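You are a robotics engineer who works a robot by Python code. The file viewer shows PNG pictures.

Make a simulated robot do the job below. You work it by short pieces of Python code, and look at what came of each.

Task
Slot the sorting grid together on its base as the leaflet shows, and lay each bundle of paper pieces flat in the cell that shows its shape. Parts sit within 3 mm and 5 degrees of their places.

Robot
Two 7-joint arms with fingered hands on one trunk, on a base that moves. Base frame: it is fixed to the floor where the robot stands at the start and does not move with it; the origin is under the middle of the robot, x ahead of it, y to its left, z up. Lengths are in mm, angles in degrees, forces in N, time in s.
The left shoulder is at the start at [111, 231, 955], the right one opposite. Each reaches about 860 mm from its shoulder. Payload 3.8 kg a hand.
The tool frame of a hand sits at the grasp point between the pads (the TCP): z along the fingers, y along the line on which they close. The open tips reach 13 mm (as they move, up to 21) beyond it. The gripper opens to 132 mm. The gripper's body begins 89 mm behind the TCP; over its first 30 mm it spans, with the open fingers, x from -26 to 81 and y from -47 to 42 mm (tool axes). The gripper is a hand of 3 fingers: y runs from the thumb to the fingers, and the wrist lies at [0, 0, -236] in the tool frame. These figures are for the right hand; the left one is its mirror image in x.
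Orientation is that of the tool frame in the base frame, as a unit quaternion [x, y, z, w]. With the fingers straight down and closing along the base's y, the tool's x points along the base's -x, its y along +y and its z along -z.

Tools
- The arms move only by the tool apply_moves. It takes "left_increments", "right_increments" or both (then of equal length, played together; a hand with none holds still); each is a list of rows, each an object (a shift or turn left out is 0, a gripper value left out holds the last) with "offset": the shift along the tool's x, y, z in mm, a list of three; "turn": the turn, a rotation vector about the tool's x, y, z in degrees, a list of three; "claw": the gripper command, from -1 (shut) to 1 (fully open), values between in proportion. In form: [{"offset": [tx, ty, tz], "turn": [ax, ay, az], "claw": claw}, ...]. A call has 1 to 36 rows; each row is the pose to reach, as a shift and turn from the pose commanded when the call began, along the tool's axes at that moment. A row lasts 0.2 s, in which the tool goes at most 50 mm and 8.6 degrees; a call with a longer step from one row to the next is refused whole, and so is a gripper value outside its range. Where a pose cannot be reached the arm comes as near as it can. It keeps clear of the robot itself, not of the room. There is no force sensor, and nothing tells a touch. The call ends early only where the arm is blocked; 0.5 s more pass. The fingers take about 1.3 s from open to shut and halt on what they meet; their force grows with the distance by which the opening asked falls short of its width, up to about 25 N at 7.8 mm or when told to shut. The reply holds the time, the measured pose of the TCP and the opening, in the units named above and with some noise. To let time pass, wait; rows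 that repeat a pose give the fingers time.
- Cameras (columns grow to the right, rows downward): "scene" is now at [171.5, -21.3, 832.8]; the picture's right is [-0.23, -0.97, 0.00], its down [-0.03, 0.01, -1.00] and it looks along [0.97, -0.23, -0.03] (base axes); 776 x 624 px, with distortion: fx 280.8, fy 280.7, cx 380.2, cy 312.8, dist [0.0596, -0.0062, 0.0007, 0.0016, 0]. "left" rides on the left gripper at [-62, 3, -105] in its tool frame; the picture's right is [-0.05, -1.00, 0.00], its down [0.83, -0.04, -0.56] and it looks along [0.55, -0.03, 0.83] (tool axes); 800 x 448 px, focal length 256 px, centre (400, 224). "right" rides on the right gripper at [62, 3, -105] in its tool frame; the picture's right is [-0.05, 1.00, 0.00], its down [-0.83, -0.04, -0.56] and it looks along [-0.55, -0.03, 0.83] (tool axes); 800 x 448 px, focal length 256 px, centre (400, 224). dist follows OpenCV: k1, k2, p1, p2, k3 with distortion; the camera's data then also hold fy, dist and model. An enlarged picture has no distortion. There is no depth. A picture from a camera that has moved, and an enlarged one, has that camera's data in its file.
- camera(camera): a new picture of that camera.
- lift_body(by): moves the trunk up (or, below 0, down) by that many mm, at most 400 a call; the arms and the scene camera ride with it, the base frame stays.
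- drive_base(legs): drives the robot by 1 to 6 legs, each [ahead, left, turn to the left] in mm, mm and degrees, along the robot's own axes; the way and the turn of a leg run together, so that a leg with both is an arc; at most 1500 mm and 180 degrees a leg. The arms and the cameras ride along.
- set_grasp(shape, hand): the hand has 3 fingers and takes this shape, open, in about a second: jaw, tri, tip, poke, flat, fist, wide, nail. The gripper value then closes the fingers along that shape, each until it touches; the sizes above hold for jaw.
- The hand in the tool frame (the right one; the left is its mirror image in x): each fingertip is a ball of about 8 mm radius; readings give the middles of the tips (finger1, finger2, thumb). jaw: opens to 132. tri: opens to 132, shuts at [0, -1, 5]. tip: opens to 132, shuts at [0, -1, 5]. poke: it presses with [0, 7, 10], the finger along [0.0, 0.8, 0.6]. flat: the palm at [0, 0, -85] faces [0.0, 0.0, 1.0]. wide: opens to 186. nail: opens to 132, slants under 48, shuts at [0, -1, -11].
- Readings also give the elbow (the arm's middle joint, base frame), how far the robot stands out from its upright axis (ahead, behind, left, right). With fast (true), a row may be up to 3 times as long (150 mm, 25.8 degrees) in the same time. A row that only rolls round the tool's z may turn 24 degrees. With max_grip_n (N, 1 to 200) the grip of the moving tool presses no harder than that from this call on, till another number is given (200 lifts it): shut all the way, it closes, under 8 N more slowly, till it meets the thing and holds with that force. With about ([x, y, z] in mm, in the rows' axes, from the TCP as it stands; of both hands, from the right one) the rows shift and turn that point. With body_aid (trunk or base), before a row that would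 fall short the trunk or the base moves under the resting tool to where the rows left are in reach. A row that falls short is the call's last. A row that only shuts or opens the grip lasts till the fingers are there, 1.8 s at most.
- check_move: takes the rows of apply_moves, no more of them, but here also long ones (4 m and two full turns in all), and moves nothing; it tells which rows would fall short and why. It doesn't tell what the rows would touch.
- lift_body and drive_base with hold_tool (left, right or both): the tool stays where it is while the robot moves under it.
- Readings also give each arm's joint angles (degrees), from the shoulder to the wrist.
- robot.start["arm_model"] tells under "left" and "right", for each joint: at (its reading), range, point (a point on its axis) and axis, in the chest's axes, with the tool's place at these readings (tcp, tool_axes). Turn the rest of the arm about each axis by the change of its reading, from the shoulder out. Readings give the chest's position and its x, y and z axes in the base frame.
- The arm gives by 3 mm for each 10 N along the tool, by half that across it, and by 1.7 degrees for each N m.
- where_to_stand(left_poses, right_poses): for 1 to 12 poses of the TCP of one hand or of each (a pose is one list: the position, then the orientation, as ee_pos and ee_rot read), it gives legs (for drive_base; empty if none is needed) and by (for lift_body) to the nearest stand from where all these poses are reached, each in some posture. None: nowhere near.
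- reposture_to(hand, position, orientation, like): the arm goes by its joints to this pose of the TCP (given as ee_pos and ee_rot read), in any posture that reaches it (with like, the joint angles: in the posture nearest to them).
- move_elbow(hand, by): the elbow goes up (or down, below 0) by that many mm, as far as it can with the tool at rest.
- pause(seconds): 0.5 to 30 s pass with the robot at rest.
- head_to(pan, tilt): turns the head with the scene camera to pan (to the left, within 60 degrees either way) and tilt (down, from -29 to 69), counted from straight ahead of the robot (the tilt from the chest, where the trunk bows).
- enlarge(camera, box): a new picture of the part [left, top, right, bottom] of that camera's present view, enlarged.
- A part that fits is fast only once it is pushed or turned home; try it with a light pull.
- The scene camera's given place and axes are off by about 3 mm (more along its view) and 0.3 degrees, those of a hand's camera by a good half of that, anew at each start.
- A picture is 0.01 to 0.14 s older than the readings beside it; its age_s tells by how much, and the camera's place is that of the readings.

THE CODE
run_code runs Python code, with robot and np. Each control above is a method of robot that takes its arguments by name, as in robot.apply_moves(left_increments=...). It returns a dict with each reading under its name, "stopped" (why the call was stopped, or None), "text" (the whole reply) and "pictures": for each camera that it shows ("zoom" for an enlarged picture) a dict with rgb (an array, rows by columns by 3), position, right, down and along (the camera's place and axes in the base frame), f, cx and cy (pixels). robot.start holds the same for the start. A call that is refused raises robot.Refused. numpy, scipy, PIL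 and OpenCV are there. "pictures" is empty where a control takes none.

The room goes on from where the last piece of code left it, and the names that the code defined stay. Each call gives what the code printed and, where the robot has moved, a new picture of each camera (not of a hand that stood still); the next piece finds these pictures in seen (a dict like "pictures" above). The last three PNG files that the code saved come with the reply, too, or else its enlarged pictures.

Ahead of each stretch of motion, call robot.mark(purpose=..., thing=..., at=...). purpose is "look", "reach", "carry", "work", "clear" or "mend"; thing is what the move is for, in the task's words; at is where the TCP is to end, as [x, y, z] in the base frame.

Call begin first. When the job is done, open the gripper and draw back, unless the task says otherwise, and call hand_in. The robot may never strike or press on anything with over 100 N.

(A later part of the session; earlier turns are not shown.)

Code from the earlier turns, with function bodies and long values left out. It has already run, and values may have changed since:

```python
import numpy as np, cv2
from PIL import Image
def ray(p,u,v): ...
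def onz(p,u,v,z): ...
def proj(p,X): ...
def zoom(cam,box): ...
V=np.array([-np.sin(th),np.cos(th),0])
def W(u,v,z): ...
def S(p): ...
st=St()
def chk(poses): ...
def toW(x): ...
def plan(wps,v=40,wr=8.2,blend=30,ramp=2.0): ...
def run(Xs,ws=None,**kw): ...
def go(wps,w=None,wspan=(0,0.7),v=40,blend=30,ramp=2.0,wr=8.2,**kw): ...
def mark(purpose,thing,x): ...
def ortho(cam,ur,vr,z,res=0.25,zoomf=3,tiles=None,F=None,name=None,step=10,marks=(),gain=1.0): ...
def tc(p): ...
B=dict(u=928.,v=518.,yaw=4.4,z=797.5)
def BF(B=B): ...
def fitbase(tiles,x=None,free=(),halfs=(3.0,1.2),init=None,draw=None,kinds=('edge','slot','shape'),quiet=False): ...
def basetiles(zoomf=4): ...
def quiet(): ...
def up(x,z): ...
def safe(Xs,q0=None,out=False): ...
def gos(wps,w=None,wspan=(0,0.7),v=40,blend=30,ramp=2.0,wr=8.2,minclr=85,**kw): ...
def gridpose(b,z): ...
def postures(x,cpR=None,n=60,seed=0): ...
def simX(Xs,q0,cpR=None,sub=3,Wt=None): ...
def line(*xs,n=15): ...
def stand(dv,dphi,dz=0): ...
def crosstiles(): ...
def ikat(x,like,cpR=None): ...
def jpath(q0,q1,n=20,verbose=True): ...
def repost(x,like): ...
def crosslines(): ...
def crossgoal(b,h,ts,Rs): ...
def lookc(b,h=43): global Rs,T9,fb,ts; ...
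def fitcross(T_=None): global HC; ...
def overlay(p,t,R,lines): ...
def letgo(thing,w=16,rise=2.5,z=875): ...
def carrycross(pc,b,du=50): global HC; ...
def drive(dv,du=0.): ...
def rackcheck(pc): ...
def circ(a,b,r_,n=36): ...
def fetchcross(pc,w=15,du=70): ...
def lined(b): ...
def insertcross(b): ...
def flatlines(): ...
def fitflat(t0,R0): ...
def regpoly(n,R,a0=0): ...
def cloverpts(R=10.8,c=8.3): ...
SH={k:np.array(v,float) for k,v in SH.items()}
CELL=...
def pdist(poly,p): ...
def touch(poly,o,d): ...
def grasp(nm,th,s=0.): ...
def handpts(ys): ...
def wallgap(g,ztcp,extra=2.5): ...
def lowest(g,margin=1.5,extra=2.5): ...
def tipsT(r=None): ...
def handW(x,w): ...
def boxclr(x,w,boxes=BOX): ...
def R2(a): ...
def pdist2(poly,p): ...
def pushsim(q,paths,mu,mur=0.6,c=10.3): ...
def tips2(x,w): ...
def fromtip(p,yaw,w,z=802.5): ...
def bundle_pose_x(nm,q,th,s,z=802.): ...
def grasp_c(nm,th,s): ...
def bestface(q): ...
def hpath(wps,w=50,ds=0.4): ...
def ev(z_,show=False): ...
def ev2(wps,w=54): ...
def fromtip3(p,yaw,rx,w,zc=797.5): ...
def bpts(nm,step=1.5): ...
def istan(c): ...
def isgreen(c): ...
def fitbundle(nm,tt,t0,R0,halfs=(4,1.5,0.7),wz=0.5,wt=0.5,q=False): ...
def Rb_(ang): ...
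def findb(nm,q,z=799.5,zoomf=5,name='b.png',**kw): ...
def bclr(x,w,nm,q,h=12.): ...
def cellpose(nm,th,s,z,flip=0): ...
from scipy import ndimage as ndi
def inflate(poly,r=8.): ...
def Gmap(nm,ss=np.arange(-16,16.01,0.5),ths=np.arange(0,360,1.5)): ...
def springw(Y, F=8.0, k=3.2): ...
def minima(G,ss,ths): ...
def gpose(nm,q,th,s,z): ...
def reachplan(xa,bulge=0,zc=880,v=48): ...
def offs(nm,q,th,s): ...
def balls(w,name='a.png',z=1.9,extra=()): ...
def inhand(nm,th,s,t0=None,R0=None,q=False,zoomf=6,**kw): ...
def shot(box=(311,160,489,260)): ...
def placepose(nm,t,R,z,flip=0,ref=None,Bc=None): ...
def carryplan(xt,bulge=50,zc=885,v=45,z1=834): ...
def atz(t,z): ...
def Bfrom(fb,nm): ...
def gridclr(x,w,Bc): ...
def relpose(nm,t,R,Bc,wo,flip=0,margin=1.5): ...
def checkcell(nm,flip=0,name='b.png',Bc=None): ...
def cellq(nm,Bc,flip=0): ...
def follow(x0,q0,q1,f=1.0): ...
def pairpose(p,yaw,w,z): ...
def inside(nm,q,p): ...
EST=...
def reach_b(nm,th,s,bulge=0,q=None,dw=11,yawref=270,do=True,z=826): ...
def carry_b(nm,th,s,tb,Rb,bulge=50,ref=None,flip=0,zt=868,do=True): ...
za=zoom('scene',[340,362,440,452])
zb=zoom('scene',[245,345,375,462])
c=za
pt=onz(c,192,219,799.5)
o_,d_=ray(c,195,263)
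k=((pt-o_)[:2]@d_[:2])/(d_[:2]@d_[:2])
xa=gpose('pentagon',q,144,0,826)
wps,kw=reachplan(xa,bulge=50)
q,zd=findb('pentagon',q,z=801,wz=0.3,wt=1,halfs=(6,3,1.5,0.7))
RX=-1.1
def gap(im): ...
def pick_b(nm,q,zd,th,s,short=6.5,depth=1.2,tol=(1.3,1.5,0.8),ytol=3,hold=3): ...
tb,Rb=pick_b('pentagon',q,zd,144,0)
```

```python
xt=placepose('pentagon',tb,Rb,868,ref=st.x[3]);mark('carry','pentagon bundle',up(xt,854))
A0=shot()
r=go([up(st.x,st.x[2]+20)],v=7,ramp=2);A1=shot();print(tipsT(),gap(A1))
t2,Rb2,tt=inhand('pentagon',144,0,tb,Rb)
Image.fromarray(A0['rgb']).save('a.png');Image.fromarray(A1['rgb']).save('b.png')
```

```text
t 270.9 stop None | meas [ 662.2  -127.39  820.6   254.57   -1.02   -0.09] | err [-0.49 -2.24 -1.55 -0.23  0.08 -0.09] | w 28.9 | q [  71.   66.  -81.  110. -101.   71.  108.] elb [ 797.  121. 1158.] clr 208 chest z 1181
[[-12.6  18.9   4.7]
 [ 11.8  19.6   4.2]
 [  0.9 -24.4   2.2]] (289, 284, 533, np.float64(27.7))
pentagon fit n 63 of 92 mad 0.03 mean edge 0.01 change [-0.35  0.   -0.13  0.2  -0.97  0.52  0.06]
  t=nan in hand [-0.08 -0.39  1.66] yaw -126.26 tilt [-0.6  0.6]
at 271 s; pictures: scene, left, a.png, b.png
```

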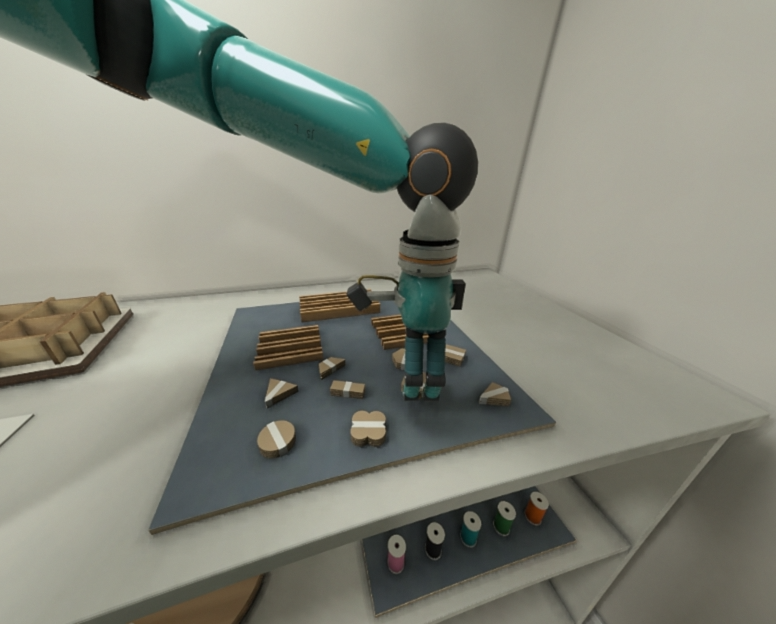

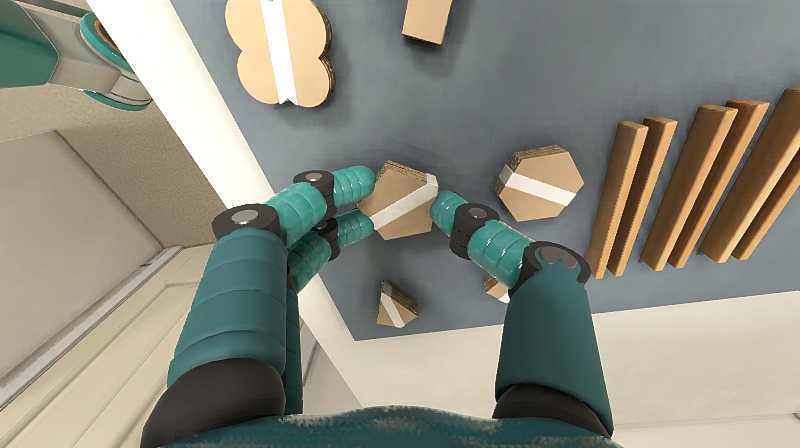

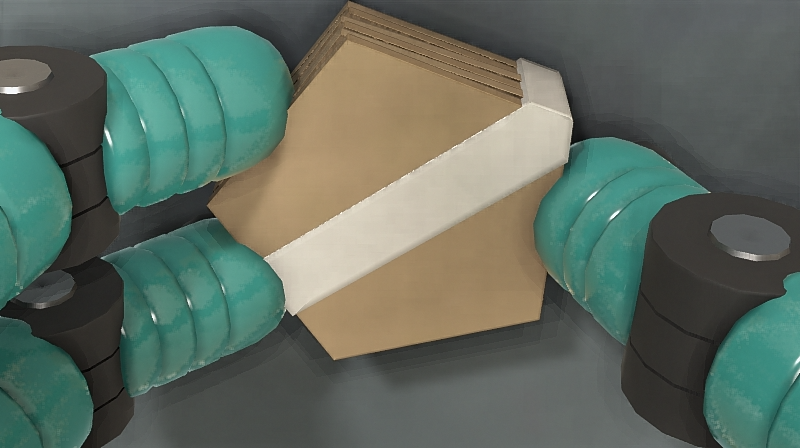

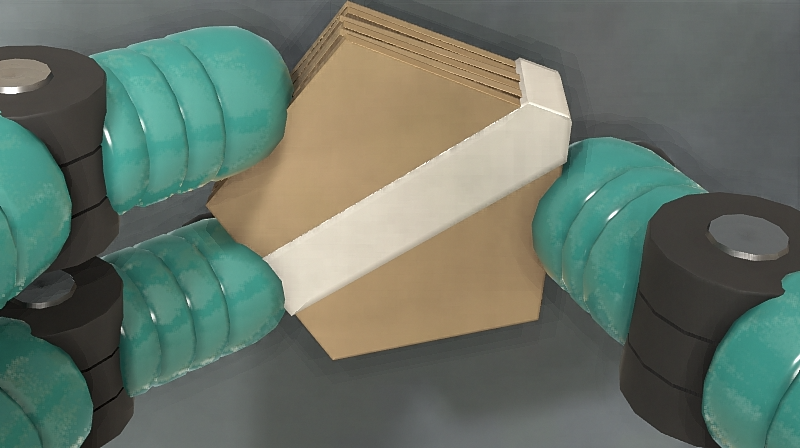

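```python
def placepose(nm,t,R,z,flip=0,ref=None,Bc=None,rx=-0.7):
    Bc=Bc or B;o,A,Bv=BF(Bc);a,b=CELL[nm];c=S(o+a*A+b*Bv)
    yaw=Bc['yaw']+flip+np.degrees(np.arctan2(R[1,0],R[0,0]))
    if ref is not None:yaw+=360*round((ref-yaw)/360)
    x=np.array([0,0,z,yaw,rx,0.]);_,Rt=toW(x);x[:2]=c[:2]-S(Rt@(t-5.6*R[:,2]))[:2]
    return x
def carryplan(xt,bulge=50,zc=885,v=45,z1=834):
    x0=st.x;mid=(x0+xt)/2;mid[2]=zc+5;mid[0]+=bulge
    d=(mid-x0)[:2];d/=np.linalg.norm(d);e=(xt-mid)[:2];e/=np.linalg.norm(e)
    return [up(x0,z1),np.r_[x0[:2]+d*70,zc-15,x0[3]+(mid[3]-x0[3])*0.2,mid[4:]],mid,np.r_[xt[:2]-e*45,zc,xt[3]+(mid[3]-xt[3])*0.1,xt[4:]],xt],dict(v=[14,30,v,v,22],blend=[12,30,90,25,0])
tb,Rb=t2,Rb2
t2,Rb2,fb=carry_b('pentagon',144,0,tb,Rb)
A2=shot();Image.fromarray(A2['rgb']).save('a.png');print(gap(A2))
```

```text
[969.5 455.8 868.  238.2  -0.7   0. ] 20 (182, np.float64(0.0), array([  67.,  118., -137.,   67.,  -21.,   49.,  -47.]), array([ 743.,  380., 1283.]))
t 275.4 stop None | meas [970.28 453.32 868.   238.21  -0.32  -0.14] | err [ 0.82 -2.5   0.    0.02  0.38 -0.14] | w 27.4 | q [  62.  117. -132.   68.  -19.   48.  -48.] elb [ 744.  376. 1284.] clr 194 chest z 1181
[[-12.6  18.9   4.7]
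 [ 12.   20.6   6.1]
 [  0.3 -24.    2.8]]
pentagon fit n 72 of 92 mad 0.04 mean edge -0.01 change [-0.19 -0.15 -1.19  0.24  0.36 -0.24  0.07]
  t=nan in hand [ 0.16 -0.34  2.85] yaw -126.02 tilt [-0.6  0.1]
base fit n 298 mad 0.014 | centre [929.31 519.88 799.1 ] yaw 4.444 tilt [-0.52  0.24] {} {'clover1': 3, 'clover2': 2, 'clover3': 12, 'diamond': 6, 'edge': 59, 'rect': 91, 'slot': 1, 'trap': 28, 'tri': 96}
(285, 281, 533, np.float64(28.1))
at 275 s; pictures: scene, left, a.png
```

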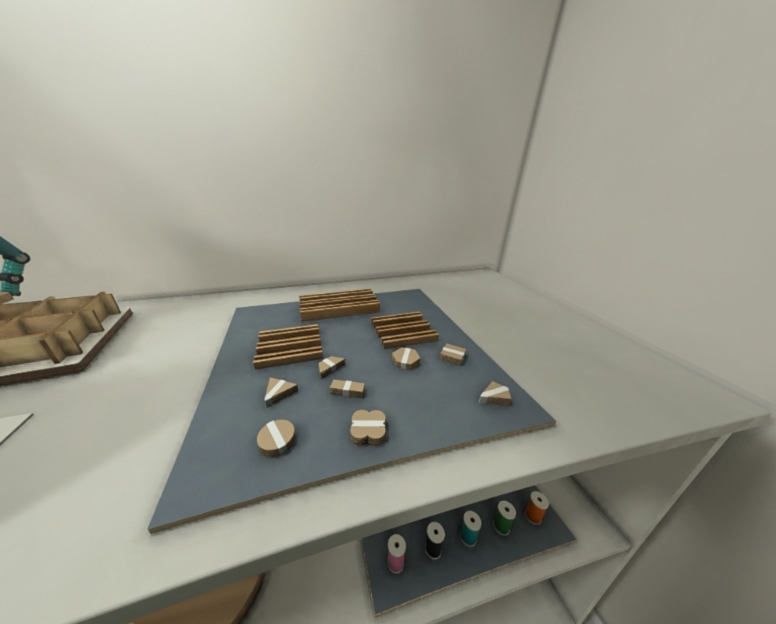

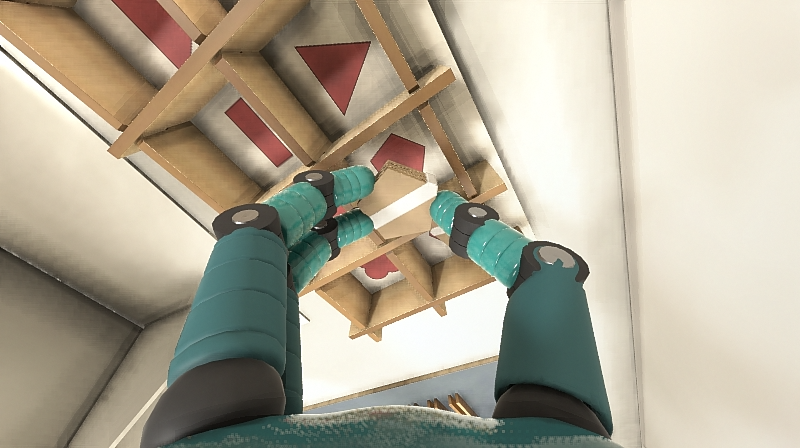

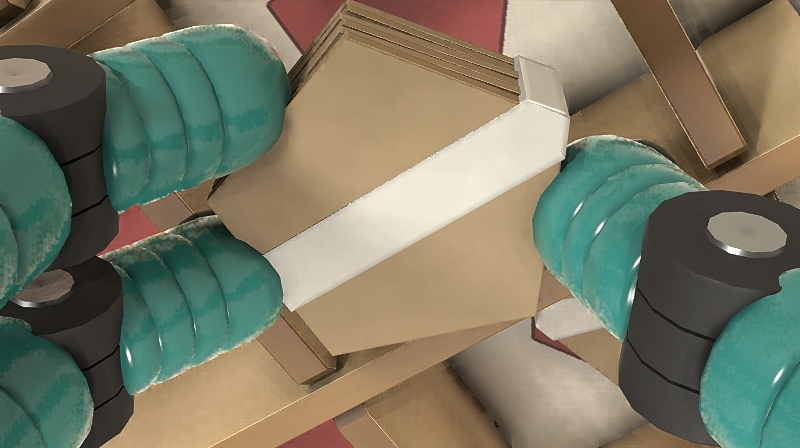

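```python
def relpose(nm,t,R,Bc,w0,wo,flip=0,margin=1.3):
    x=placepose(nm,t,R,Bc['z']+60,flip=flip,ref=st.x[3],Bc=Bc)
    while min(gridclr(x-[0,0,0.25,0,0,0],w,Bc) for w in np.linspace(w0,wo,4))>margin:x[2]-=0.25
    print('release',x.round(2),'drop %.1f'%(x[2]-t[2]-11.2-Bc['z']));return x
def checkcell(nm,flip=0,name='b.png',q0=(0,0,0),halfs=(6,3,1.5,0.7)):
    a,b=CELL[nm];fb=fitbase(basetiles(),halfs=(3,1.2));Bc=Bfrom(fb,nm);c=cellq(nm,Bc,flip)
    q,z=findb(nm,np.r_[c[:2]+R2(np.radians(Bc['yaw']))@np.array(q0[:2]),c[2]+q0[2]],z=Bc['z']+11.2,name=name,wz=1,wt=1,halfs=halfs)
    d=(q[:2]-c[:2])@R2(np.radians(Bc['yaw']));print('==>',nm,'off a,b',d.round(2),'turn %.1f'%(q[2]-c[2]),'top %.1f'%(z-Bc['z']));return np.r_[d,q[2]-c[2]],Bc,q
def drop_b(nm,t,R,fb,wc_,flip=0,extra=12):
    Bc=Bfrom(fb,nm);xr=relpose(nm,t,R,Bc,wc_-3,wc_+extra,flip=flip)
    gos([xr],v=6,ramp=1.5)
    fb2=fitbase(basetiles(),halfs=(3,1.2));x2=placepose(nm,t,R,xr[2],flip=flip,ref=xr[3],Bc=Bfrom(fb2,nm));print('left',(x2-xr).round(2),'floor z',Bfrom(fb2,nm)['z']-Bc['z'])
    mark('clear',nm+' bundle',up(xr,872))
    run([xr],[wc_+extra]);return checkcell(nm,flip)
tb=atz(t2,2.2)
res=drop_b('pentagon',tb,Rb2,fb,31)
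```

```text
release [968.18 454.72 853.01 238.42  -0.7    0.  ] drop 41.1
t 276.7 stop None | meas [967.9  451.49 853.5  238.21  -0.38  -0.29] | err [-0.28 -3.23  0.49 -0.22  0.32 -0.29] | w 27.4 | q [  62.  115. -135.   68.  -15.   46.  -50.] elb [ 753.  368. 1278.] clr 188 chest z 1181
base fit n 263 mad 0.017 | centre [930.14 520.83 798.5 ] yaw 4.703 tilt [-0.38  0.21] {} {'clover1': 3, 'clover3': 12, 'diamond': 2, 'edge': 60, 'rect': 59, 'slot': 2, 'trap': 22, 'tri': 103}
left [1.12 1.12 0.   0.26 0.   0.  ] floor z -0.48641771152801994
t 277.9 stop None | meas [967.84 451.78 853.7  238.21  -0.38  -0.29] | err [-0.34 -2.94  0.69 -0.22  0.32 -0.29] | w 42.5 | q [  62.  115. -135.   68.  -16.   46.  -50.] elb [ 753.  368. 1278.] clr 188 chest z 1181
base fit n 246 mad 0.016 | centre [930.26 520.84 798.74] yaw 4.726 tilt [-0.36  0.19] {} {'clover1': 3, 'clover3': 12, 'diamond': 2, 'edge': 52, 'rect': 59, 'trap': 22, 'tri': 96}
pentagon fit n 78 of 92 mad 0.06 mean edge -0.01 change [-1.59 -0.87 -0.02  0.01  0.04 -0.26  0.03]
pentagon at [968.24 454.87 809.48] angle 4.46
==> pentagon off a,b [-1.59 -0.87] turn -0.3 top 11.2
at 278 s; pictures: scene, left, b.png
```

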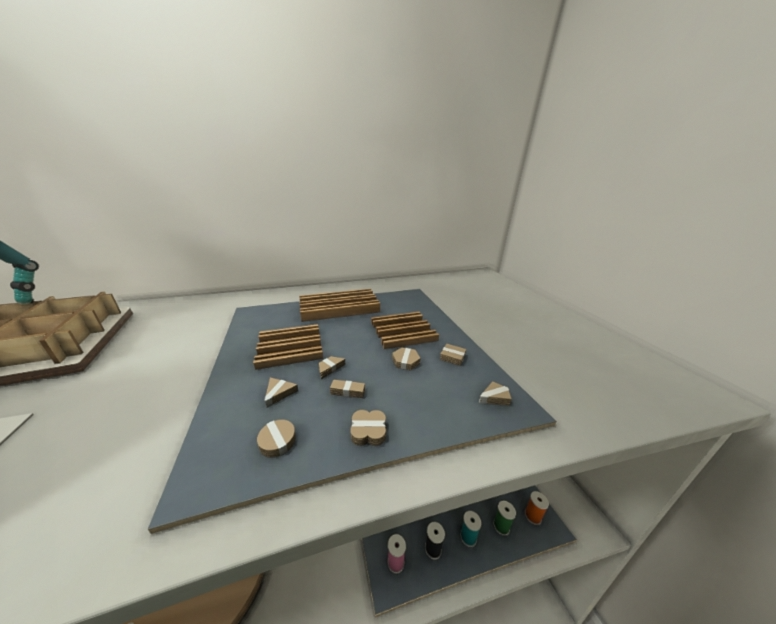

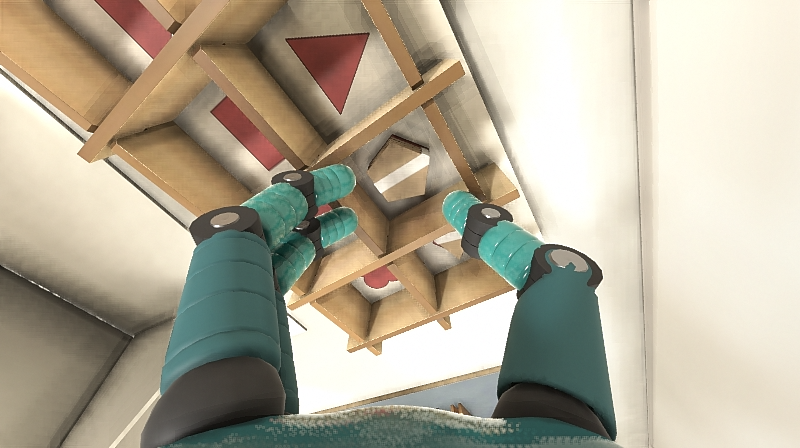

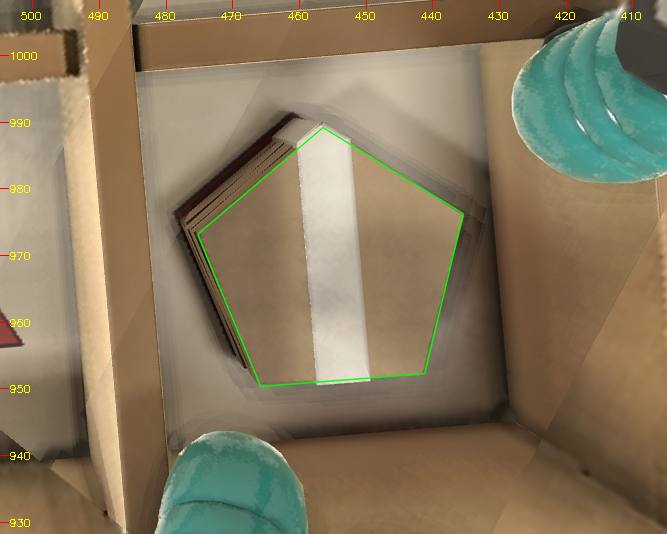

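```python
EST.update(triangle=(721.5,45,147),square=(729.3,-218,45.5),hexagon=(737.8,-141,-30),clover=(629,-54,75),circle=(644,47,21),rectangle=(698,-42,155),trapezoid=(753,-26,31),kite=(637,-228,-86))
cp_,cR_=np.array(st.r['chest position']),np.array(st.r['chest axes']).T
q00=np.radians(st.r['left_joint angles'])
PL=[('triangle',240,0,119,334.5),('square',90,0,225.5,184.5),('square',180,0,315.5,274.5),('hexagon',180,0,240,274.5),('clover',90,0,255,184.5),('circle',180,0,291,274.5),('rectangle',0,0,245,454.5),('trapezoid',180,0,301,274.5),('kite',-67.5,2,296.5,387)]
for dv in(70,100,130):
    cpR=(cp_+dv*V,cR_);print('dv',dv)
    for nm,th,s,y0,y1 in PL:
        xa=gpose(nm,np.array(EST[nm]),th,s,801);xa[3]=y0;xc=cellpose(nm,th,s,853);xc[3]=y1
        x0=np.array([950,450,880,250,0,0.]);m1=(x0+xa)/2+[50,0,40,0,0,0];m2=(xc+xa)/2+[50,0,60,0,0,0]
        qa,c1,e1,_=simX(line(x0,m1,up(xa,840),xa,n=8),q00,cpR);qc,c2,e2,_=simX(line(xa,up(xa,850),m2,up(xc,880),xc,n=8),qa,cpR)
        print('  ',nm,th,np.degrees(qa).round(),c1,e1,'|',np.degrees(qc).round(),c2,e2)
```

```text
dv 70
   triangle 240 [  66.   84.  -86.  120. -104.   60.  -34.] 144 0.0 | [  55.  116. -130.   69.  -13.   45.   45.] 147 0.0
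   square 90 [ 78.  41. -80.  59. -92.  73.  52.] 157 0.0 | [  49.  107. -147.   57.   20.   52. -129.] 157 0.0
   square 180 [ 77.  41. -78.  59. -94.  74. 141.] 153 0.0 | [  49.  107. -147.   57.   20.   52.  -39.] 153 0.0
   hexagon 180 [ 74.  55. -80.  82. -95.  71.  74.] 155 0.0 | [  16.   94. -146.   39.   53.   69.  -50.] 131 0.0
   clover 90 [  65.   61.  -75.  114. -108.   76.  115.] 139 0.0 | [  53.  124. -105.  100.  -56.   37.  -57.] 142 0.0
   circle 180 [  54.   76.  -72.  130. -114.   72.  152.] 109 0.0 | [  56.  127. -116.   96.  -45.   35.   15.] 112 0.0
   rectangle 0 [  66.   69.  -78.  109. -103.   70.   93.] 139 0.0 | [  48.  125. -122.   89.  -21.   34.  170.] 140 0.0
   trapezoid 180 [ 65.  74. -78. 104. -99.  67. 139.] 135 0.0 | [  86.  136. -147.   77.  -43.   45.   -7.] 136 0.0
   kite -67.5 [  77.   36.  -75.   68. -100.   77.  137.] 148 0.0 | [ 107.  147. -147.   61.  -61.   61.  102.] 111 4.6
dv 100
   triangle 240 [  68.   79.  -86.  116. -103.   62.  -35.] 136 0.0 | [  54.  117. -122.   74.  -22.   43.   54.] 138 0.0
   square 90 [ 80.  34. -80.  46. -90.  74.  45.] 149 0.0 | [  63.  113. -147.   63.    1.   47. -117.] 150 0.0
   square 180 [ 80.  33. -79.  46. -91.  74. 135.] 146 0.0 | [  63.  113. -147.   63.    0.   47.  -27.] 147 0.0
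   hexagon 180 [ 76.  50. -81.  74. -93.  71.  71.] 147 0.0 | [  32.  101. -147.   49.   39.   60.  -48.] 149 0.0
   clover 90 [  69.   57.  -77.  108. -106.   75.  113.] 133 0.0 | [  52.  123. -101.  102.  -60.   39.  -50.] 137 0.0
   circle 180 [  59.   72.  -75.  125. -111.   72.  152.] 105 0.0 | [  54.  126. -111.   99.  -50.   36.   24.] 108 0.0
   rectangle 0 [  69.   65.  -79.  103. -101.   70.   92.] 131 0.0 | [  29.  125. -104.   94.  -16.   31.  171.] 133 0.0
   trapezoid 180 [ 68.  69. -79.  99. -98.  67. 138.] 128 0.0 | [  76.  133. -141.   83.  -39.   41.   -5.] 130 0.0
   kite -67.5 [ 80.  30. -77.  56. -97.  76. 131.] 142 0.0 | [ 101.  145. -147.   68.  -58.   56.  106.] 116 0.0
dv 130
   triangle 240 [  69.   75.  -85.  111. -101.   64.  -36.] 128 0.0 | [  53.  118. -116.   78.  -30.   42.   62.] 130 0.0
   square 90 [ 83.  21. -80.  21. -87.  75.  33.] 143 0.0 | [  65.  117. -139.   69.  -15.   45. -105.] 144 0.0
   square 180 [ 83.  20. -79.  20. -88.  75. 123.] 141 0.0 | [  64.  117. -138.   69.  -15.   45.  -15.] 143 0.0
   hexagon 180 [ 78.  45. -81.  64. -92.  72.  67.] 141 0.0 | [  47.  107. -147.   57.   23.   53.  -41.] 143 0.0
   clover 90 [  72.   53.  -79.  101. -104.   74.  111.] 129 0.0 | [ 52. 121. -97. 103. -64.  41. -43.] 131 0.0
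   circle 180 [  63.   69.  -77.  120. -109.   72.  151.] 102 0.0 | [  53.  125. -107.  101.  -55.   37.   32.] 104 0.0
   rectangle 0 [ 72.  60. -80.  97. -99.  70.  90.] 124 0.0 | [ 11. 125. -87.  97. -12.  28. 172.] 126 0.0
   trapezoid 180 [ 71.  65. -81.  92. -96.  68. 136.] 122 0.0 | [  72.  132. -135.   88.  -42.   39.    2.] 123 0.0
   kite -67.5 [ 83.  22. -78.  41. -94.  76. 123.] 138 0.0 | [  66.  125. -147.   77.  -10.   39.   85.] 128 0.0
at 278 s; pictures: none, as the robot has not moved
```

```python
r=go([np.r_[st.x[:2],876,st.x[3],0,0]],v=14,ramp=1.5)
xa=gpose('triangle',np.array(EST['triangle']),240,0,801.5);mark('reach','triangle bundle',xa)
r=drive(105)
fb=fitbase(basetiles(),halfs=(5,3,1.2));Bn=Bfrom(fb,'triangle');print(Bn)
reach_b('triangle',240,0,bulge=60,yawref=120,do=False)
```

```text
t 279.1 stop None | meas [967.1  453.36 876.7  238.21   0.3   -0.12] | err [-1.08 -1.36  0.7  -0.22  0.3  -0.12] | w 42.7 | q [  62.  119. -130.   69.  -22.   48.  -46.] elb [ 737.  383. 1290.] clr 196 chest z 1181
stand [264.03 222.83   0.  ] -61.50000000000001 moved [ -0.14 106.87  -0.9    0.11  -0.2    0.17]
t 280.9 stop None | meas [966.96 560.23 875.8  238.31   0.11   0.05] | err [-1.08 -1.36 -0.2  -0.22  0.11  0.05] | w 42.7 | q [  62.  119. -130.   69.  -22.   48.  -46.] elb [ 735.  492. 1294.] clr 195 chest z 1182
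base fit n 375 mad 0.038 | centre [932.53 520.26 798.63] yaw 4.723 tilt [-0.31  0.41] {} {'circle': 11, 'edge': 59, 'kite': 51, 'rect': 54, 'square': 93, 'trap': 28, 'tri': 79}
{'u': np.float64(932.5322339611532), 'v': np.float64(520.2630419726864), 'z': np.float64(798.4453231940249), 'yaw': np.float64(4.722656035423203)}
triangle [721.6  45.1 826.  117.    0.    0. ] 19 (143, np.float64(0.0), array([  70.,   80.,  -84.,  117., -100.,   65.,  -38.]), array([ 810.,  299., 1193.])) grid clr 23.8
at 281 s; pictures: scene, right, left, 1463_zoom.png, 1464_zoom.png, 1465_zoom.png
```

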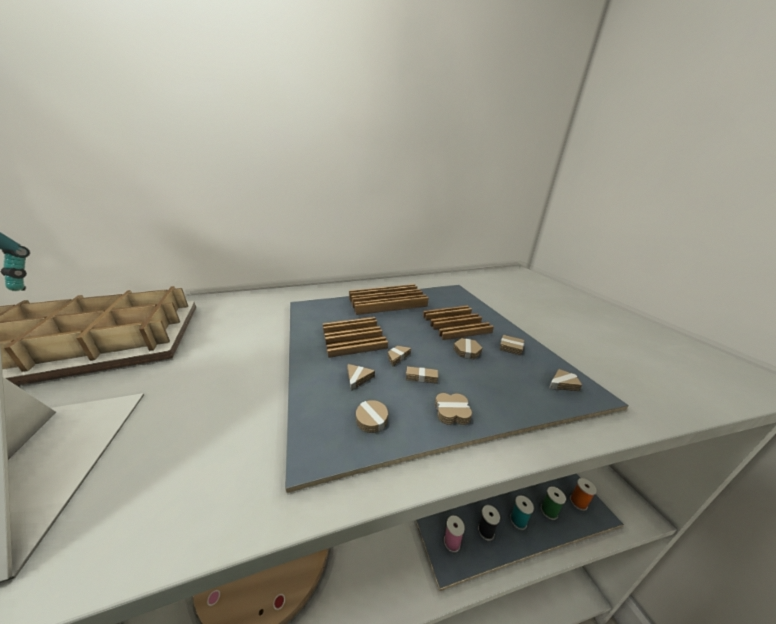

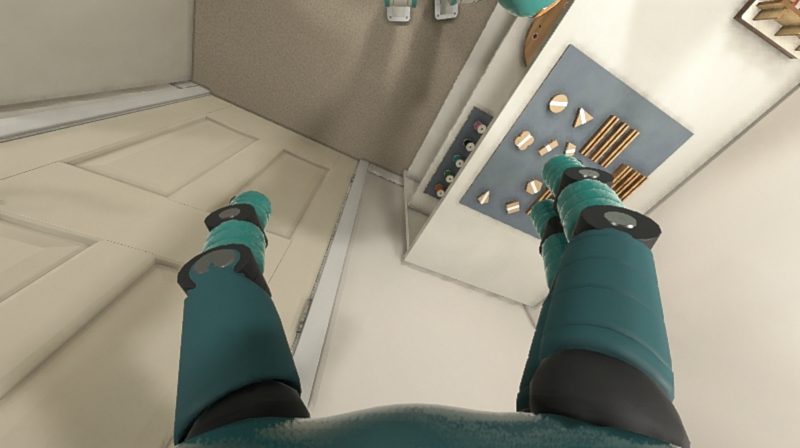

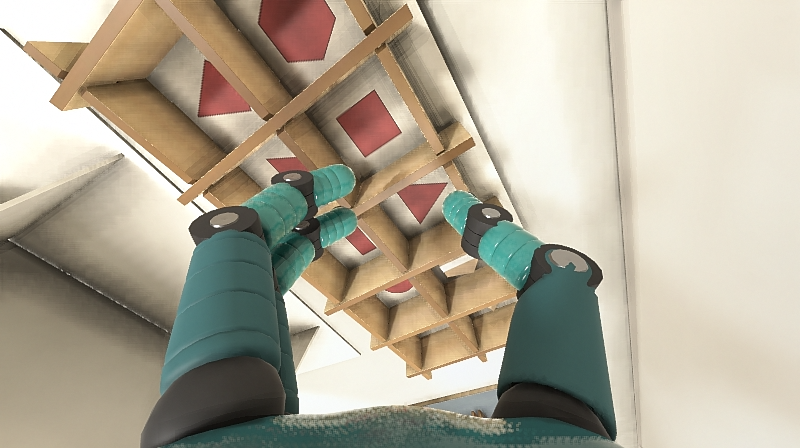

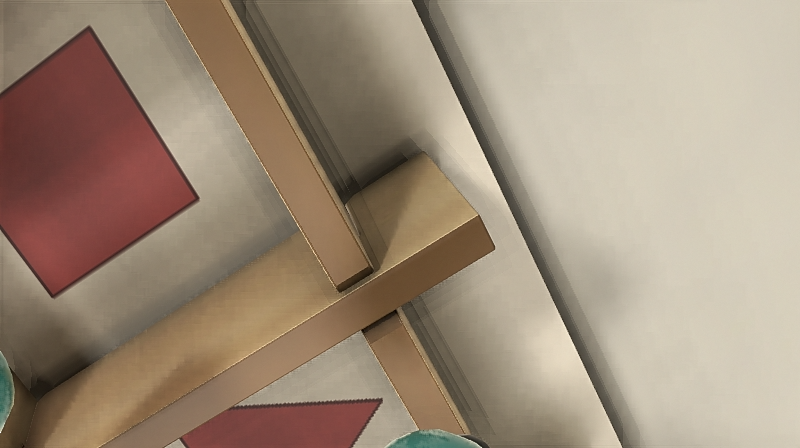

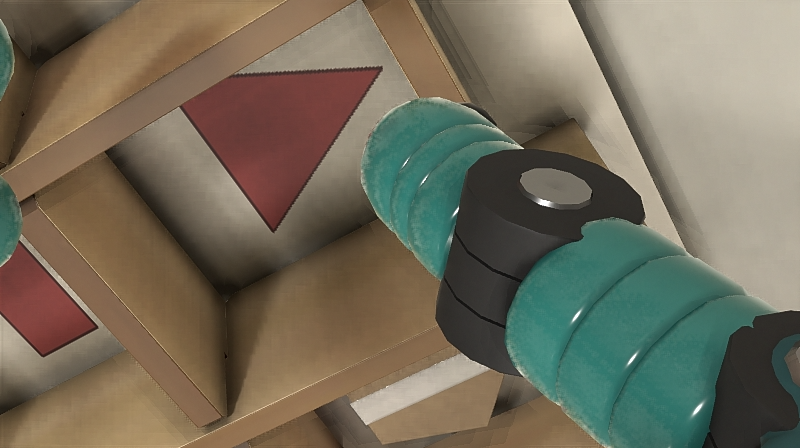

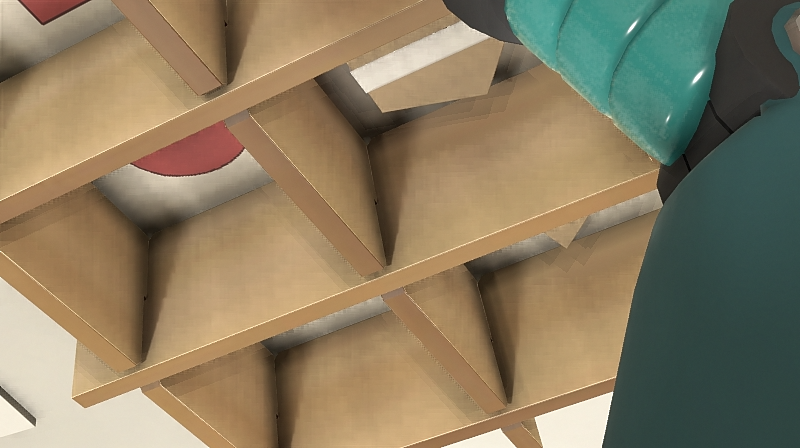

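```python
B.update(u=932.0,v=520.4,z=798.8,yaw=4.65)
q,zd=reach_b('triangle',240,0,bulge=60,yawref=120,dw=12)
```

```text
triangle [721.6  45.1 826.  117.    0.    0. ] 19 (143, np.float64(0.0), array([  70.,   80.,  -84.,  117., -100.,   65.,  -38.]), array([ 810.,  299., 1193.])) grid clr 24.4
t 285.0 stop None | meas [717.3   44.67 825.   116.69  -0.02   0.16] | err [-4.33 -0.4  -1.   -0.31 -0.02  0.16] | w 36.9 | q [  69.   80.  -82.  118. -100.   66.  -37.] elb [ 814.  298. 1188.] clr 138 chest z 1179
triangle fit n 82 of 85 mad 0.04 mean edge 0.03 change [-0.06 -0.46  1.81 -0.02 -0.03 -1.14  0.01]
triangle at [721.8   45.35 801.31] angle 145.86
at 285 s; pictures: scene, left, b.png
```

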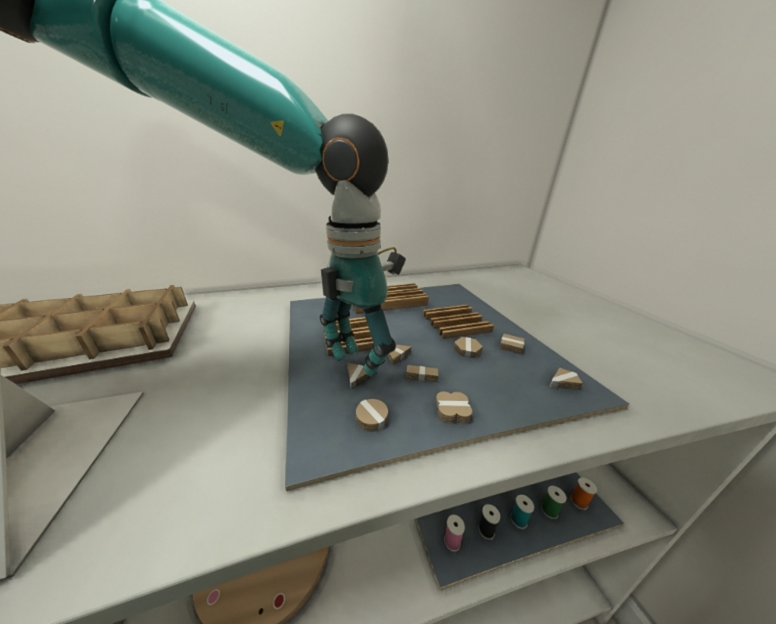

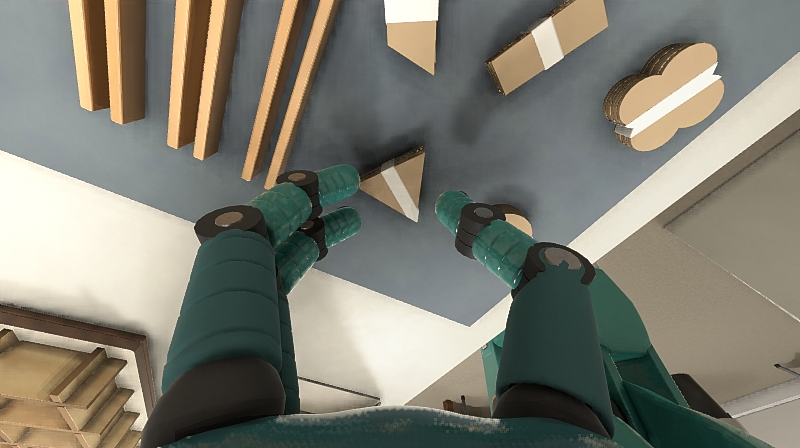

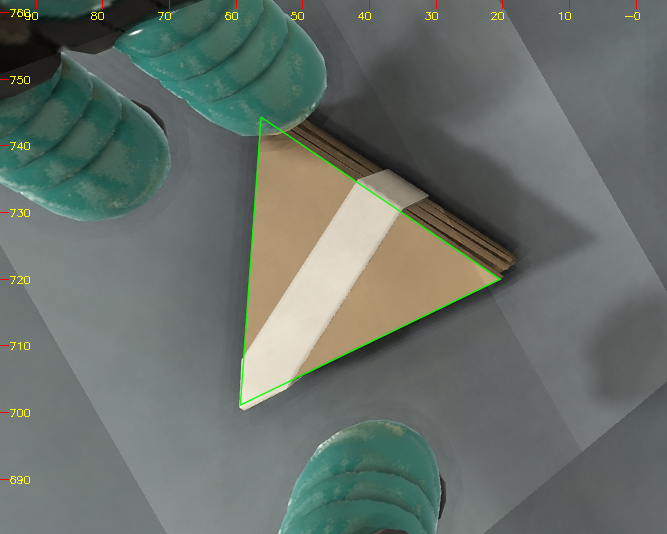

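```python
tb,Rb=pick_b('triangle',q+[-1.2,0,0],zd-0.7,240,0,short=8,hold=2)
```

```text
t 286.5 stop None | meas [715.87  45.19 803.8  115.55  -1.04  -0.21] | err [-4.87 -0.23  1.99 -0.31  0.06 -0.21] | w 36.7 | q [  68.   78.  -85.  116. -104.   64.  -36.] elb [ 814.  288. 1176.] clr 132 chest z 1180
triangle fit n 81 of 85 mad 0.03 mean edge -0.02 change [-0.92 -0.94 -0.88  0.06  0.07 -0.06 -0.01]
triangle at [721.89  45.61 799.73] angle 145.80
left to go (tool) [-0.33  1.26  0.9 ] yaw -0.1
open gap (221, 230, 555, np.float64(37.0))
t 287.8 stop None | meas [718.09  44.84 800.5  115.71  -1.22  -0.07] | err [-3.94 -0.84 -0.43 -0.09 -0.12 -0.07] | w 24.5 | q [  68.   78.  -85.  116. -104.   64.  -36.] elb [ 811.  290. 1173.] clr 132 chest z 1180
[[-11.8  17.8   3.6]
 [ 11.9  18.3   4. ]
 [ -0.7 -16.3   1.4]] gap (302, 305, 466, np.float64(18.3)) contact 24.6999999999993
triangle fit n 52 of 85 mad 0.03 mean edge 0.01 change [-2.17 -1.29  2.79  1.25  0.7  -0.76 -0.05]
  t=nan in hand [-1.24  2.05 -0.89] yaw -29.25 tilt [1.2 0.7]
at 288 s; pictures: scene, left, b.png, a.png
```

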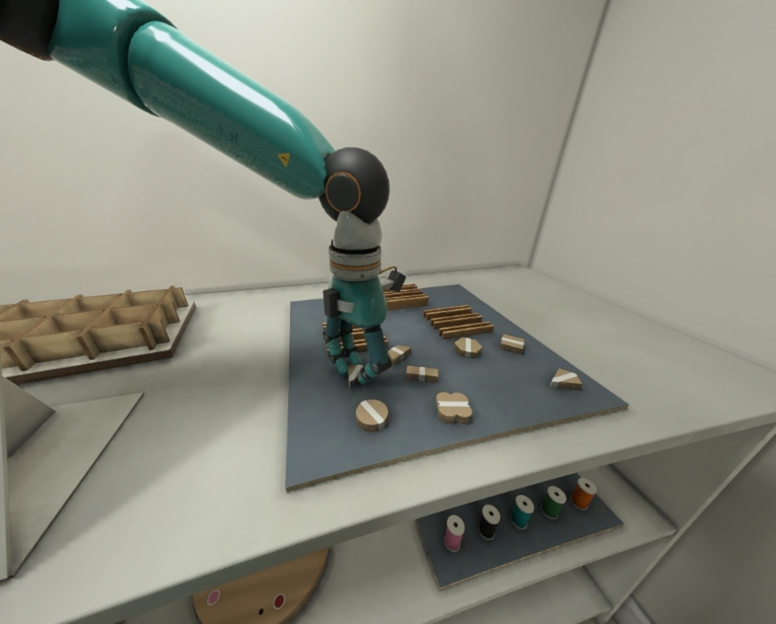

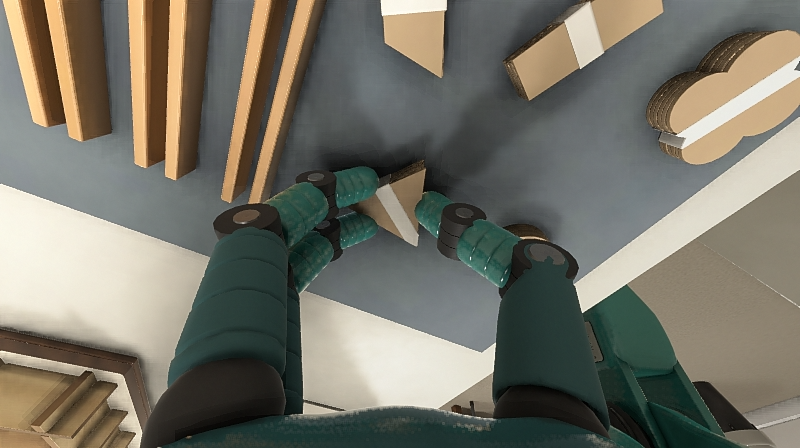

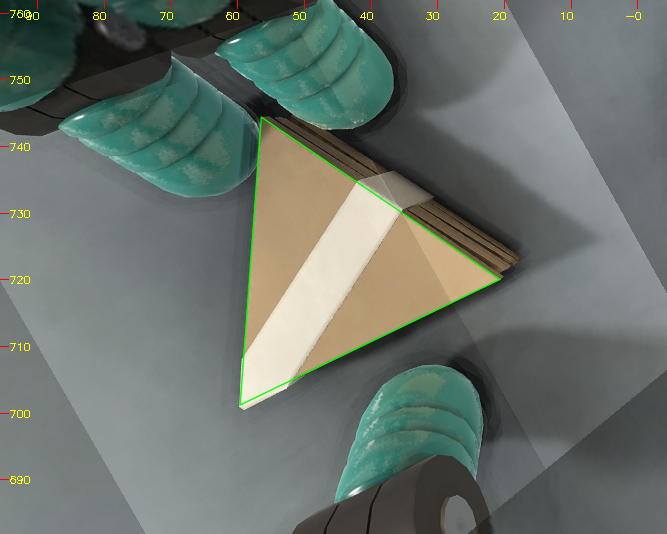

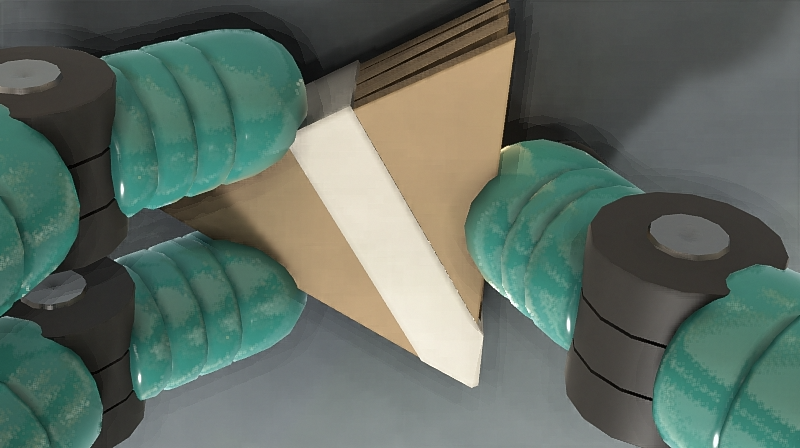

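```python
def slip(A,Bp,t,R,nm):
    # how far the bundle's band and outline moved between two shots, in mm along the picture
    c=tc(A);m=np.zeros(A['rgb'].shape[:2],np.uint8);P=t+np.c_[SH[nm]*1.12,np.zeros(len(SH[nm]))]@R.T
    cv2.fillPoly(m,[np.round(proj(c,P)).astype(np.int32)],1)
    def prep(im):
        a=im['rgb'].astype(np.float32);return a[...,2]/np.maximum(a[...,0],1),(a[...,1]>a[...,0]+8)
    (a,ga),(b,gb)=prep(A),prep(Bp);inner=np.zeros_like(m);cv2.fillPoly(inner,[np.round(proj(c,t+np.c_[SH[nm]*0.85,np.zeros(len(SH[nm]))]@R.T)).astype(np.int32)],1)
    mm=(inner>0)&~ndi.binary_dilation(ga|gb,iterations=4);best=None
    a=(a-a[mm].mean())/a[mm].std()
    for dy in range(-14,15):
        bb=np.roll(b,-dy,0)[mm];sc=(a[mm]*(bb-bb.mean())/bb.std()).mean()
        if best is None or sc>best[0]:best=(round(float(sc),3),dy)
    return best
def lift_b(nm,th,s,tb,Rb,ref,flip=0):
    xt=placepose(nm,tb,Rb,868,ref=ref,flip=flip);mark('carry',nm+' bundle',up(xt,854))
    A0=shot();go([up(st.x,st.x[2]+20)],v=7,ramp=2);A1=shot();print(tipsT(),gap(A0),gap(A1),'slip px',slip(A0,A1,tb,Rb,nm))
    t2,Rb2,tt=inhand(nm,th,s,tb,Rb)
    Image.fromarray(np.vstack([A0['rgb'],A1['rgb']])).save('a.png');return t2,Rb2
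t2,Rb2=lift_b('triangle',240,0,tb,Rb,334)
carry_b('triangle',240,0,t2,Rb2,bulge=60,ref=334,do=False)
```

```text
t 289.1 stop None | meas [719.27  46.52 821.5  115.71  -1.22  -0.07] | err [-2.76  0.84  0.57 -0.09 -0.12 -0.07] | w 23.2 | q [  70.   79.  -84.  117. -102.   66.  -37.] elb [ 810.  296. 1188.] clr 139 chest z 1180
[[-11.8  17.8   3.6]
 [ 12.2  16.    4.3]
 [ -0.5 -16.4   1.5]] (302, 305, 466, np.float64(18.3)) (302, 306, 467, np.float64(18.3)) slip px (0.993, -3)
triangle fit n 52 of 85 mad 0.03 mean edge -0.00 change [ 0.12  0.03 -0.42  0.28  0.42 -0.01 -0.05]
  t=nan in hand [-1.16  1.97 -0.47] yaw -29.25 tilt [1.7 0.8]
[967.9 524.4 868.  335.4  -0.7   0. ] 31 (141, np.float64(0.0), array([  53.,  119., -119.,   74.,  -24.,   46.,   57.]), array([ 742.,  481., 1294.]))
at 289 s; pictures: scene, left, a.png
```

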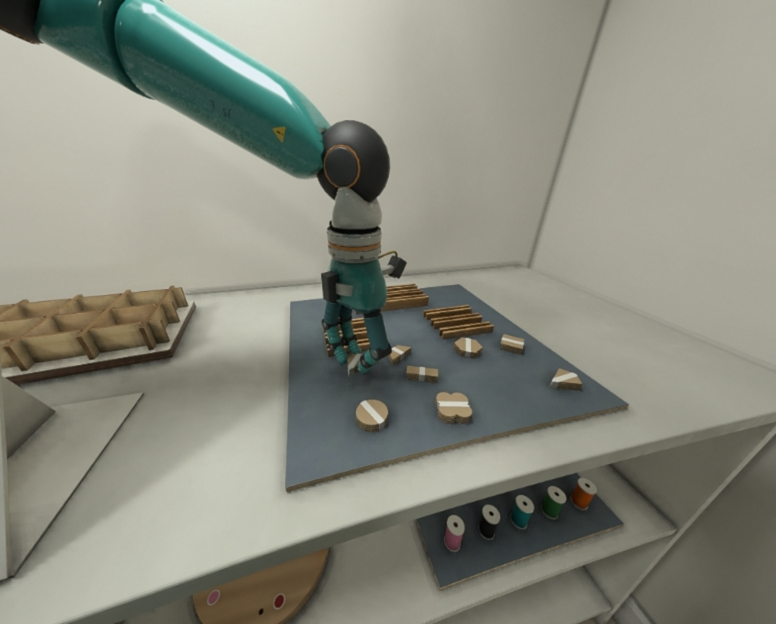

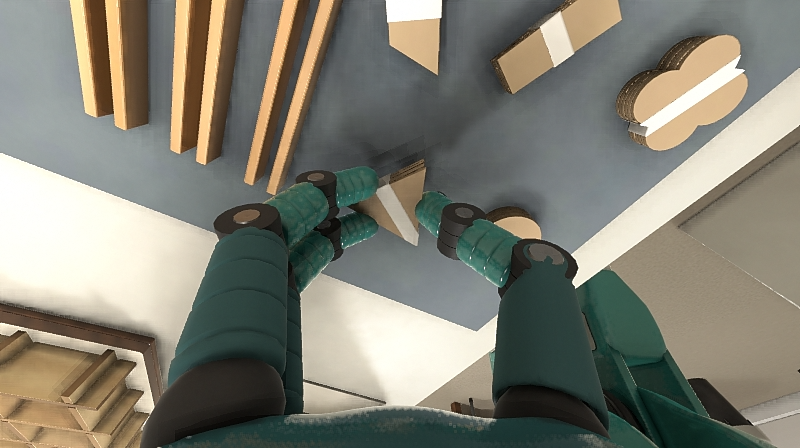

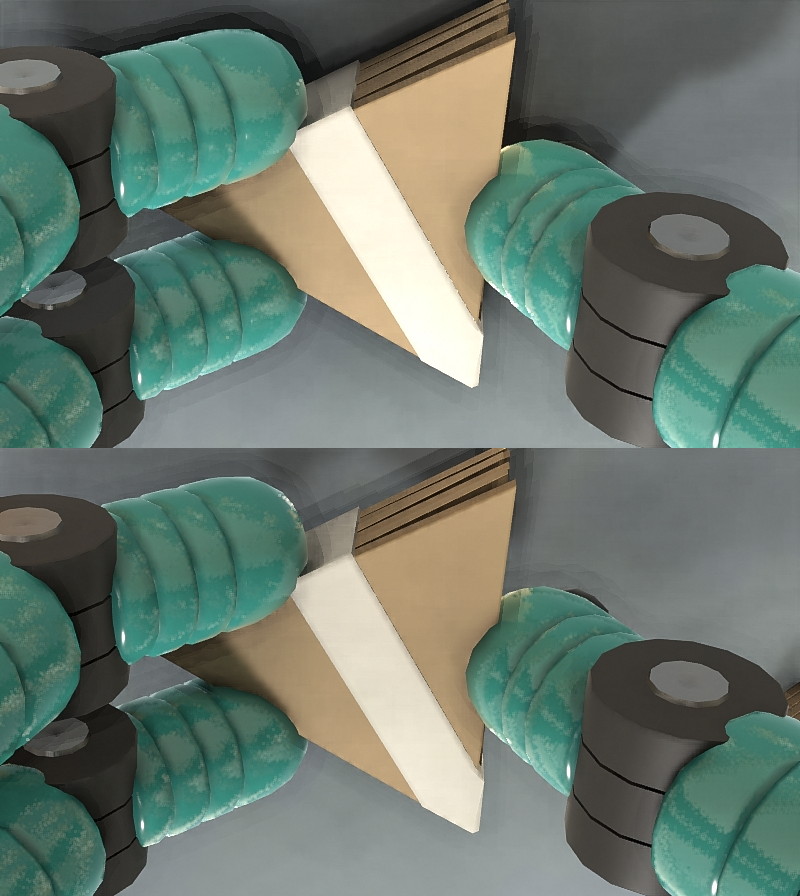

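```python
def carry_b(nm,th,s,tb,Rb,bulge=50,ref=None,flip=0,zt=868,do=True,wr=8.2):
    xt=placepose(nm,tb,Rb,zt,flip=flip,ref=st.x[3] if ref is None else ref)
    wps,kw=carryplan(xt,bulge=bulge,z1=838);Xs=plan(wps,wr=wr,**kw);s_=safe(Xs);print(xt.round(1),len(Xs),s_)
    if not do:return
    if wr>8.3:
        assert s_[0]>85 and s_[1]<0.5 and 'every row' in chk([toW(x) for x in Xs]);r=run(Xs,fast=True)
    else:r=gos(wps,**kw)
    A=shot();Image.fromarray(A['rgb']).save('a.png');print(tipsT(),gap(A))
    t2,R2_,tt=inhand(nm,th,s,tb,Rb);fb=fitbase(basetiles(),halfs=(3,1.2));return t2,R2_,fb
tb,Rb=t2,Rb2
t2,Rb2,fb=carry_b('triangle',240,0,tb,Rb,bulge=60,ref=334,wr=13)
```

```text
[967.9 524.4 868.  335.4  -0.7   0. ] 22 (141, np.float64(0.0), array([  53.,  119., -119.,   74.,  -24.,   46.,   57.]), array([ 742.,  481., 1294.]))
Traceback (most recent call last):
  File "code156", line 11, in <module>
    t2,Rb2,fb=carry_b('triangle',240,0,tb,Rb,bulge=60,ref=334,wr=13)
              ~~~~~~~^^^^^^^^^^^^^^^^^^^^^^^^^^^^^^^^^^^^^^^^^^^^^^^
  File "code156", line 6, in carry_b
    assert s_[0]>85 and s_[1]<0.5 and 'every row' in chk([toW(x) for x in Xs]);r=run(Xs,fast=True)
           ^^^^^^^^^^^^^^^^^^^^^^^^^^^^^^^^^^^^^^^^^^^^^^^^^^^^^^^^^^^^^^^^^^^
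AssertionError
at 289 s; pictures: scene
```

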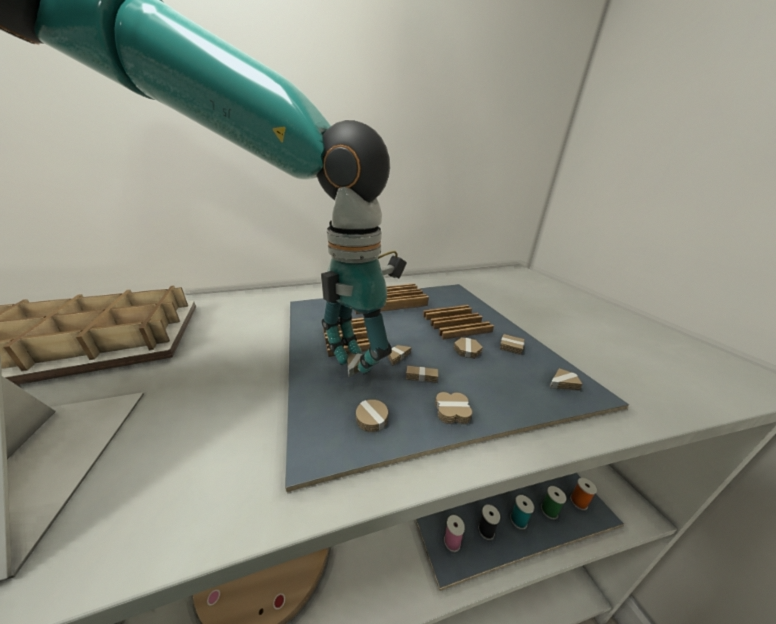

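```python
xt=placepose('triangle',tb,Rb,868,ref=334);wps,kw=carryplan(xt,bulge=60,z1=838);Xs=plan(wps,wr=13,**kw)
print(chk([toW(x) for x in Xs]));print(Xs.round(0))
quiet()
```

```text
left hand would fall short: row 17, 18, 19, 20, 21, 22 (row 17: joint 7 at its end (1 is at the shoulder); short by 11.0 mm and 125.0 degrees; another posture of the arm reaches the last pose; with body_aid the robot looks for a place from which the rows are in reach)
left fingertips at the last pose, as now bent (base frame): [[1033.0, 305.0, 864.0], [1053.0, 292.0, 864.0], [1064.0, 326.0, 866.0]]
[[722.  46. 824. 116.  -1.   0.]
 [723.  47. 835. 116.  -1.   0.]
 [737.  65. 849. 123.  -1.   0.]
 [753.  87. 861. 132.  -1.   0.]
 [774. 113. 871. 143.  -1.   0.]
 [794. 140. 874. 156.  -1.   0.]
 [815. 167. 877. 169.  -1.   0.]
 [835. 194. 880. 182.  -1.   0.]
 [856. 220. 883. 195.  -1.   0.]
 [876. 247. 886. 207.  -1.   0.]
 [893. 274. 888. 220.  -1.   0.]
 [906. 300. 889. 233.  -1.   0.]
 [916. 325. 889. 246.  -1.   0.]
 [922. 351. 888. 259.  -1.   0.]
 [929. 376. 888. 272.  -1.   0.]
 [936. 402. 887. 284.  -1.   0.]
 [942. 427. 886. 297.  -1.   0.]
 [949. 452. 886. 310.  -1.   0.]
 [956. 479. 884. 323.  -1.   0.]
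 [963. 505. 876. 330.  -1.   0.]
 [967. 519. 870. 334.  -1.   0.]
 [968. 524. 868. 335.  -1.   0.]]
at 289 s; pictures: scene, z.png
```

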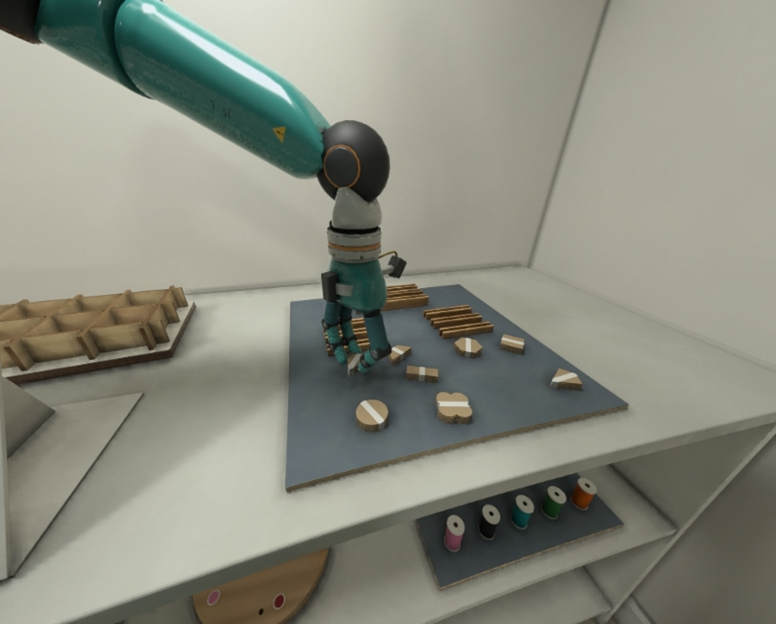

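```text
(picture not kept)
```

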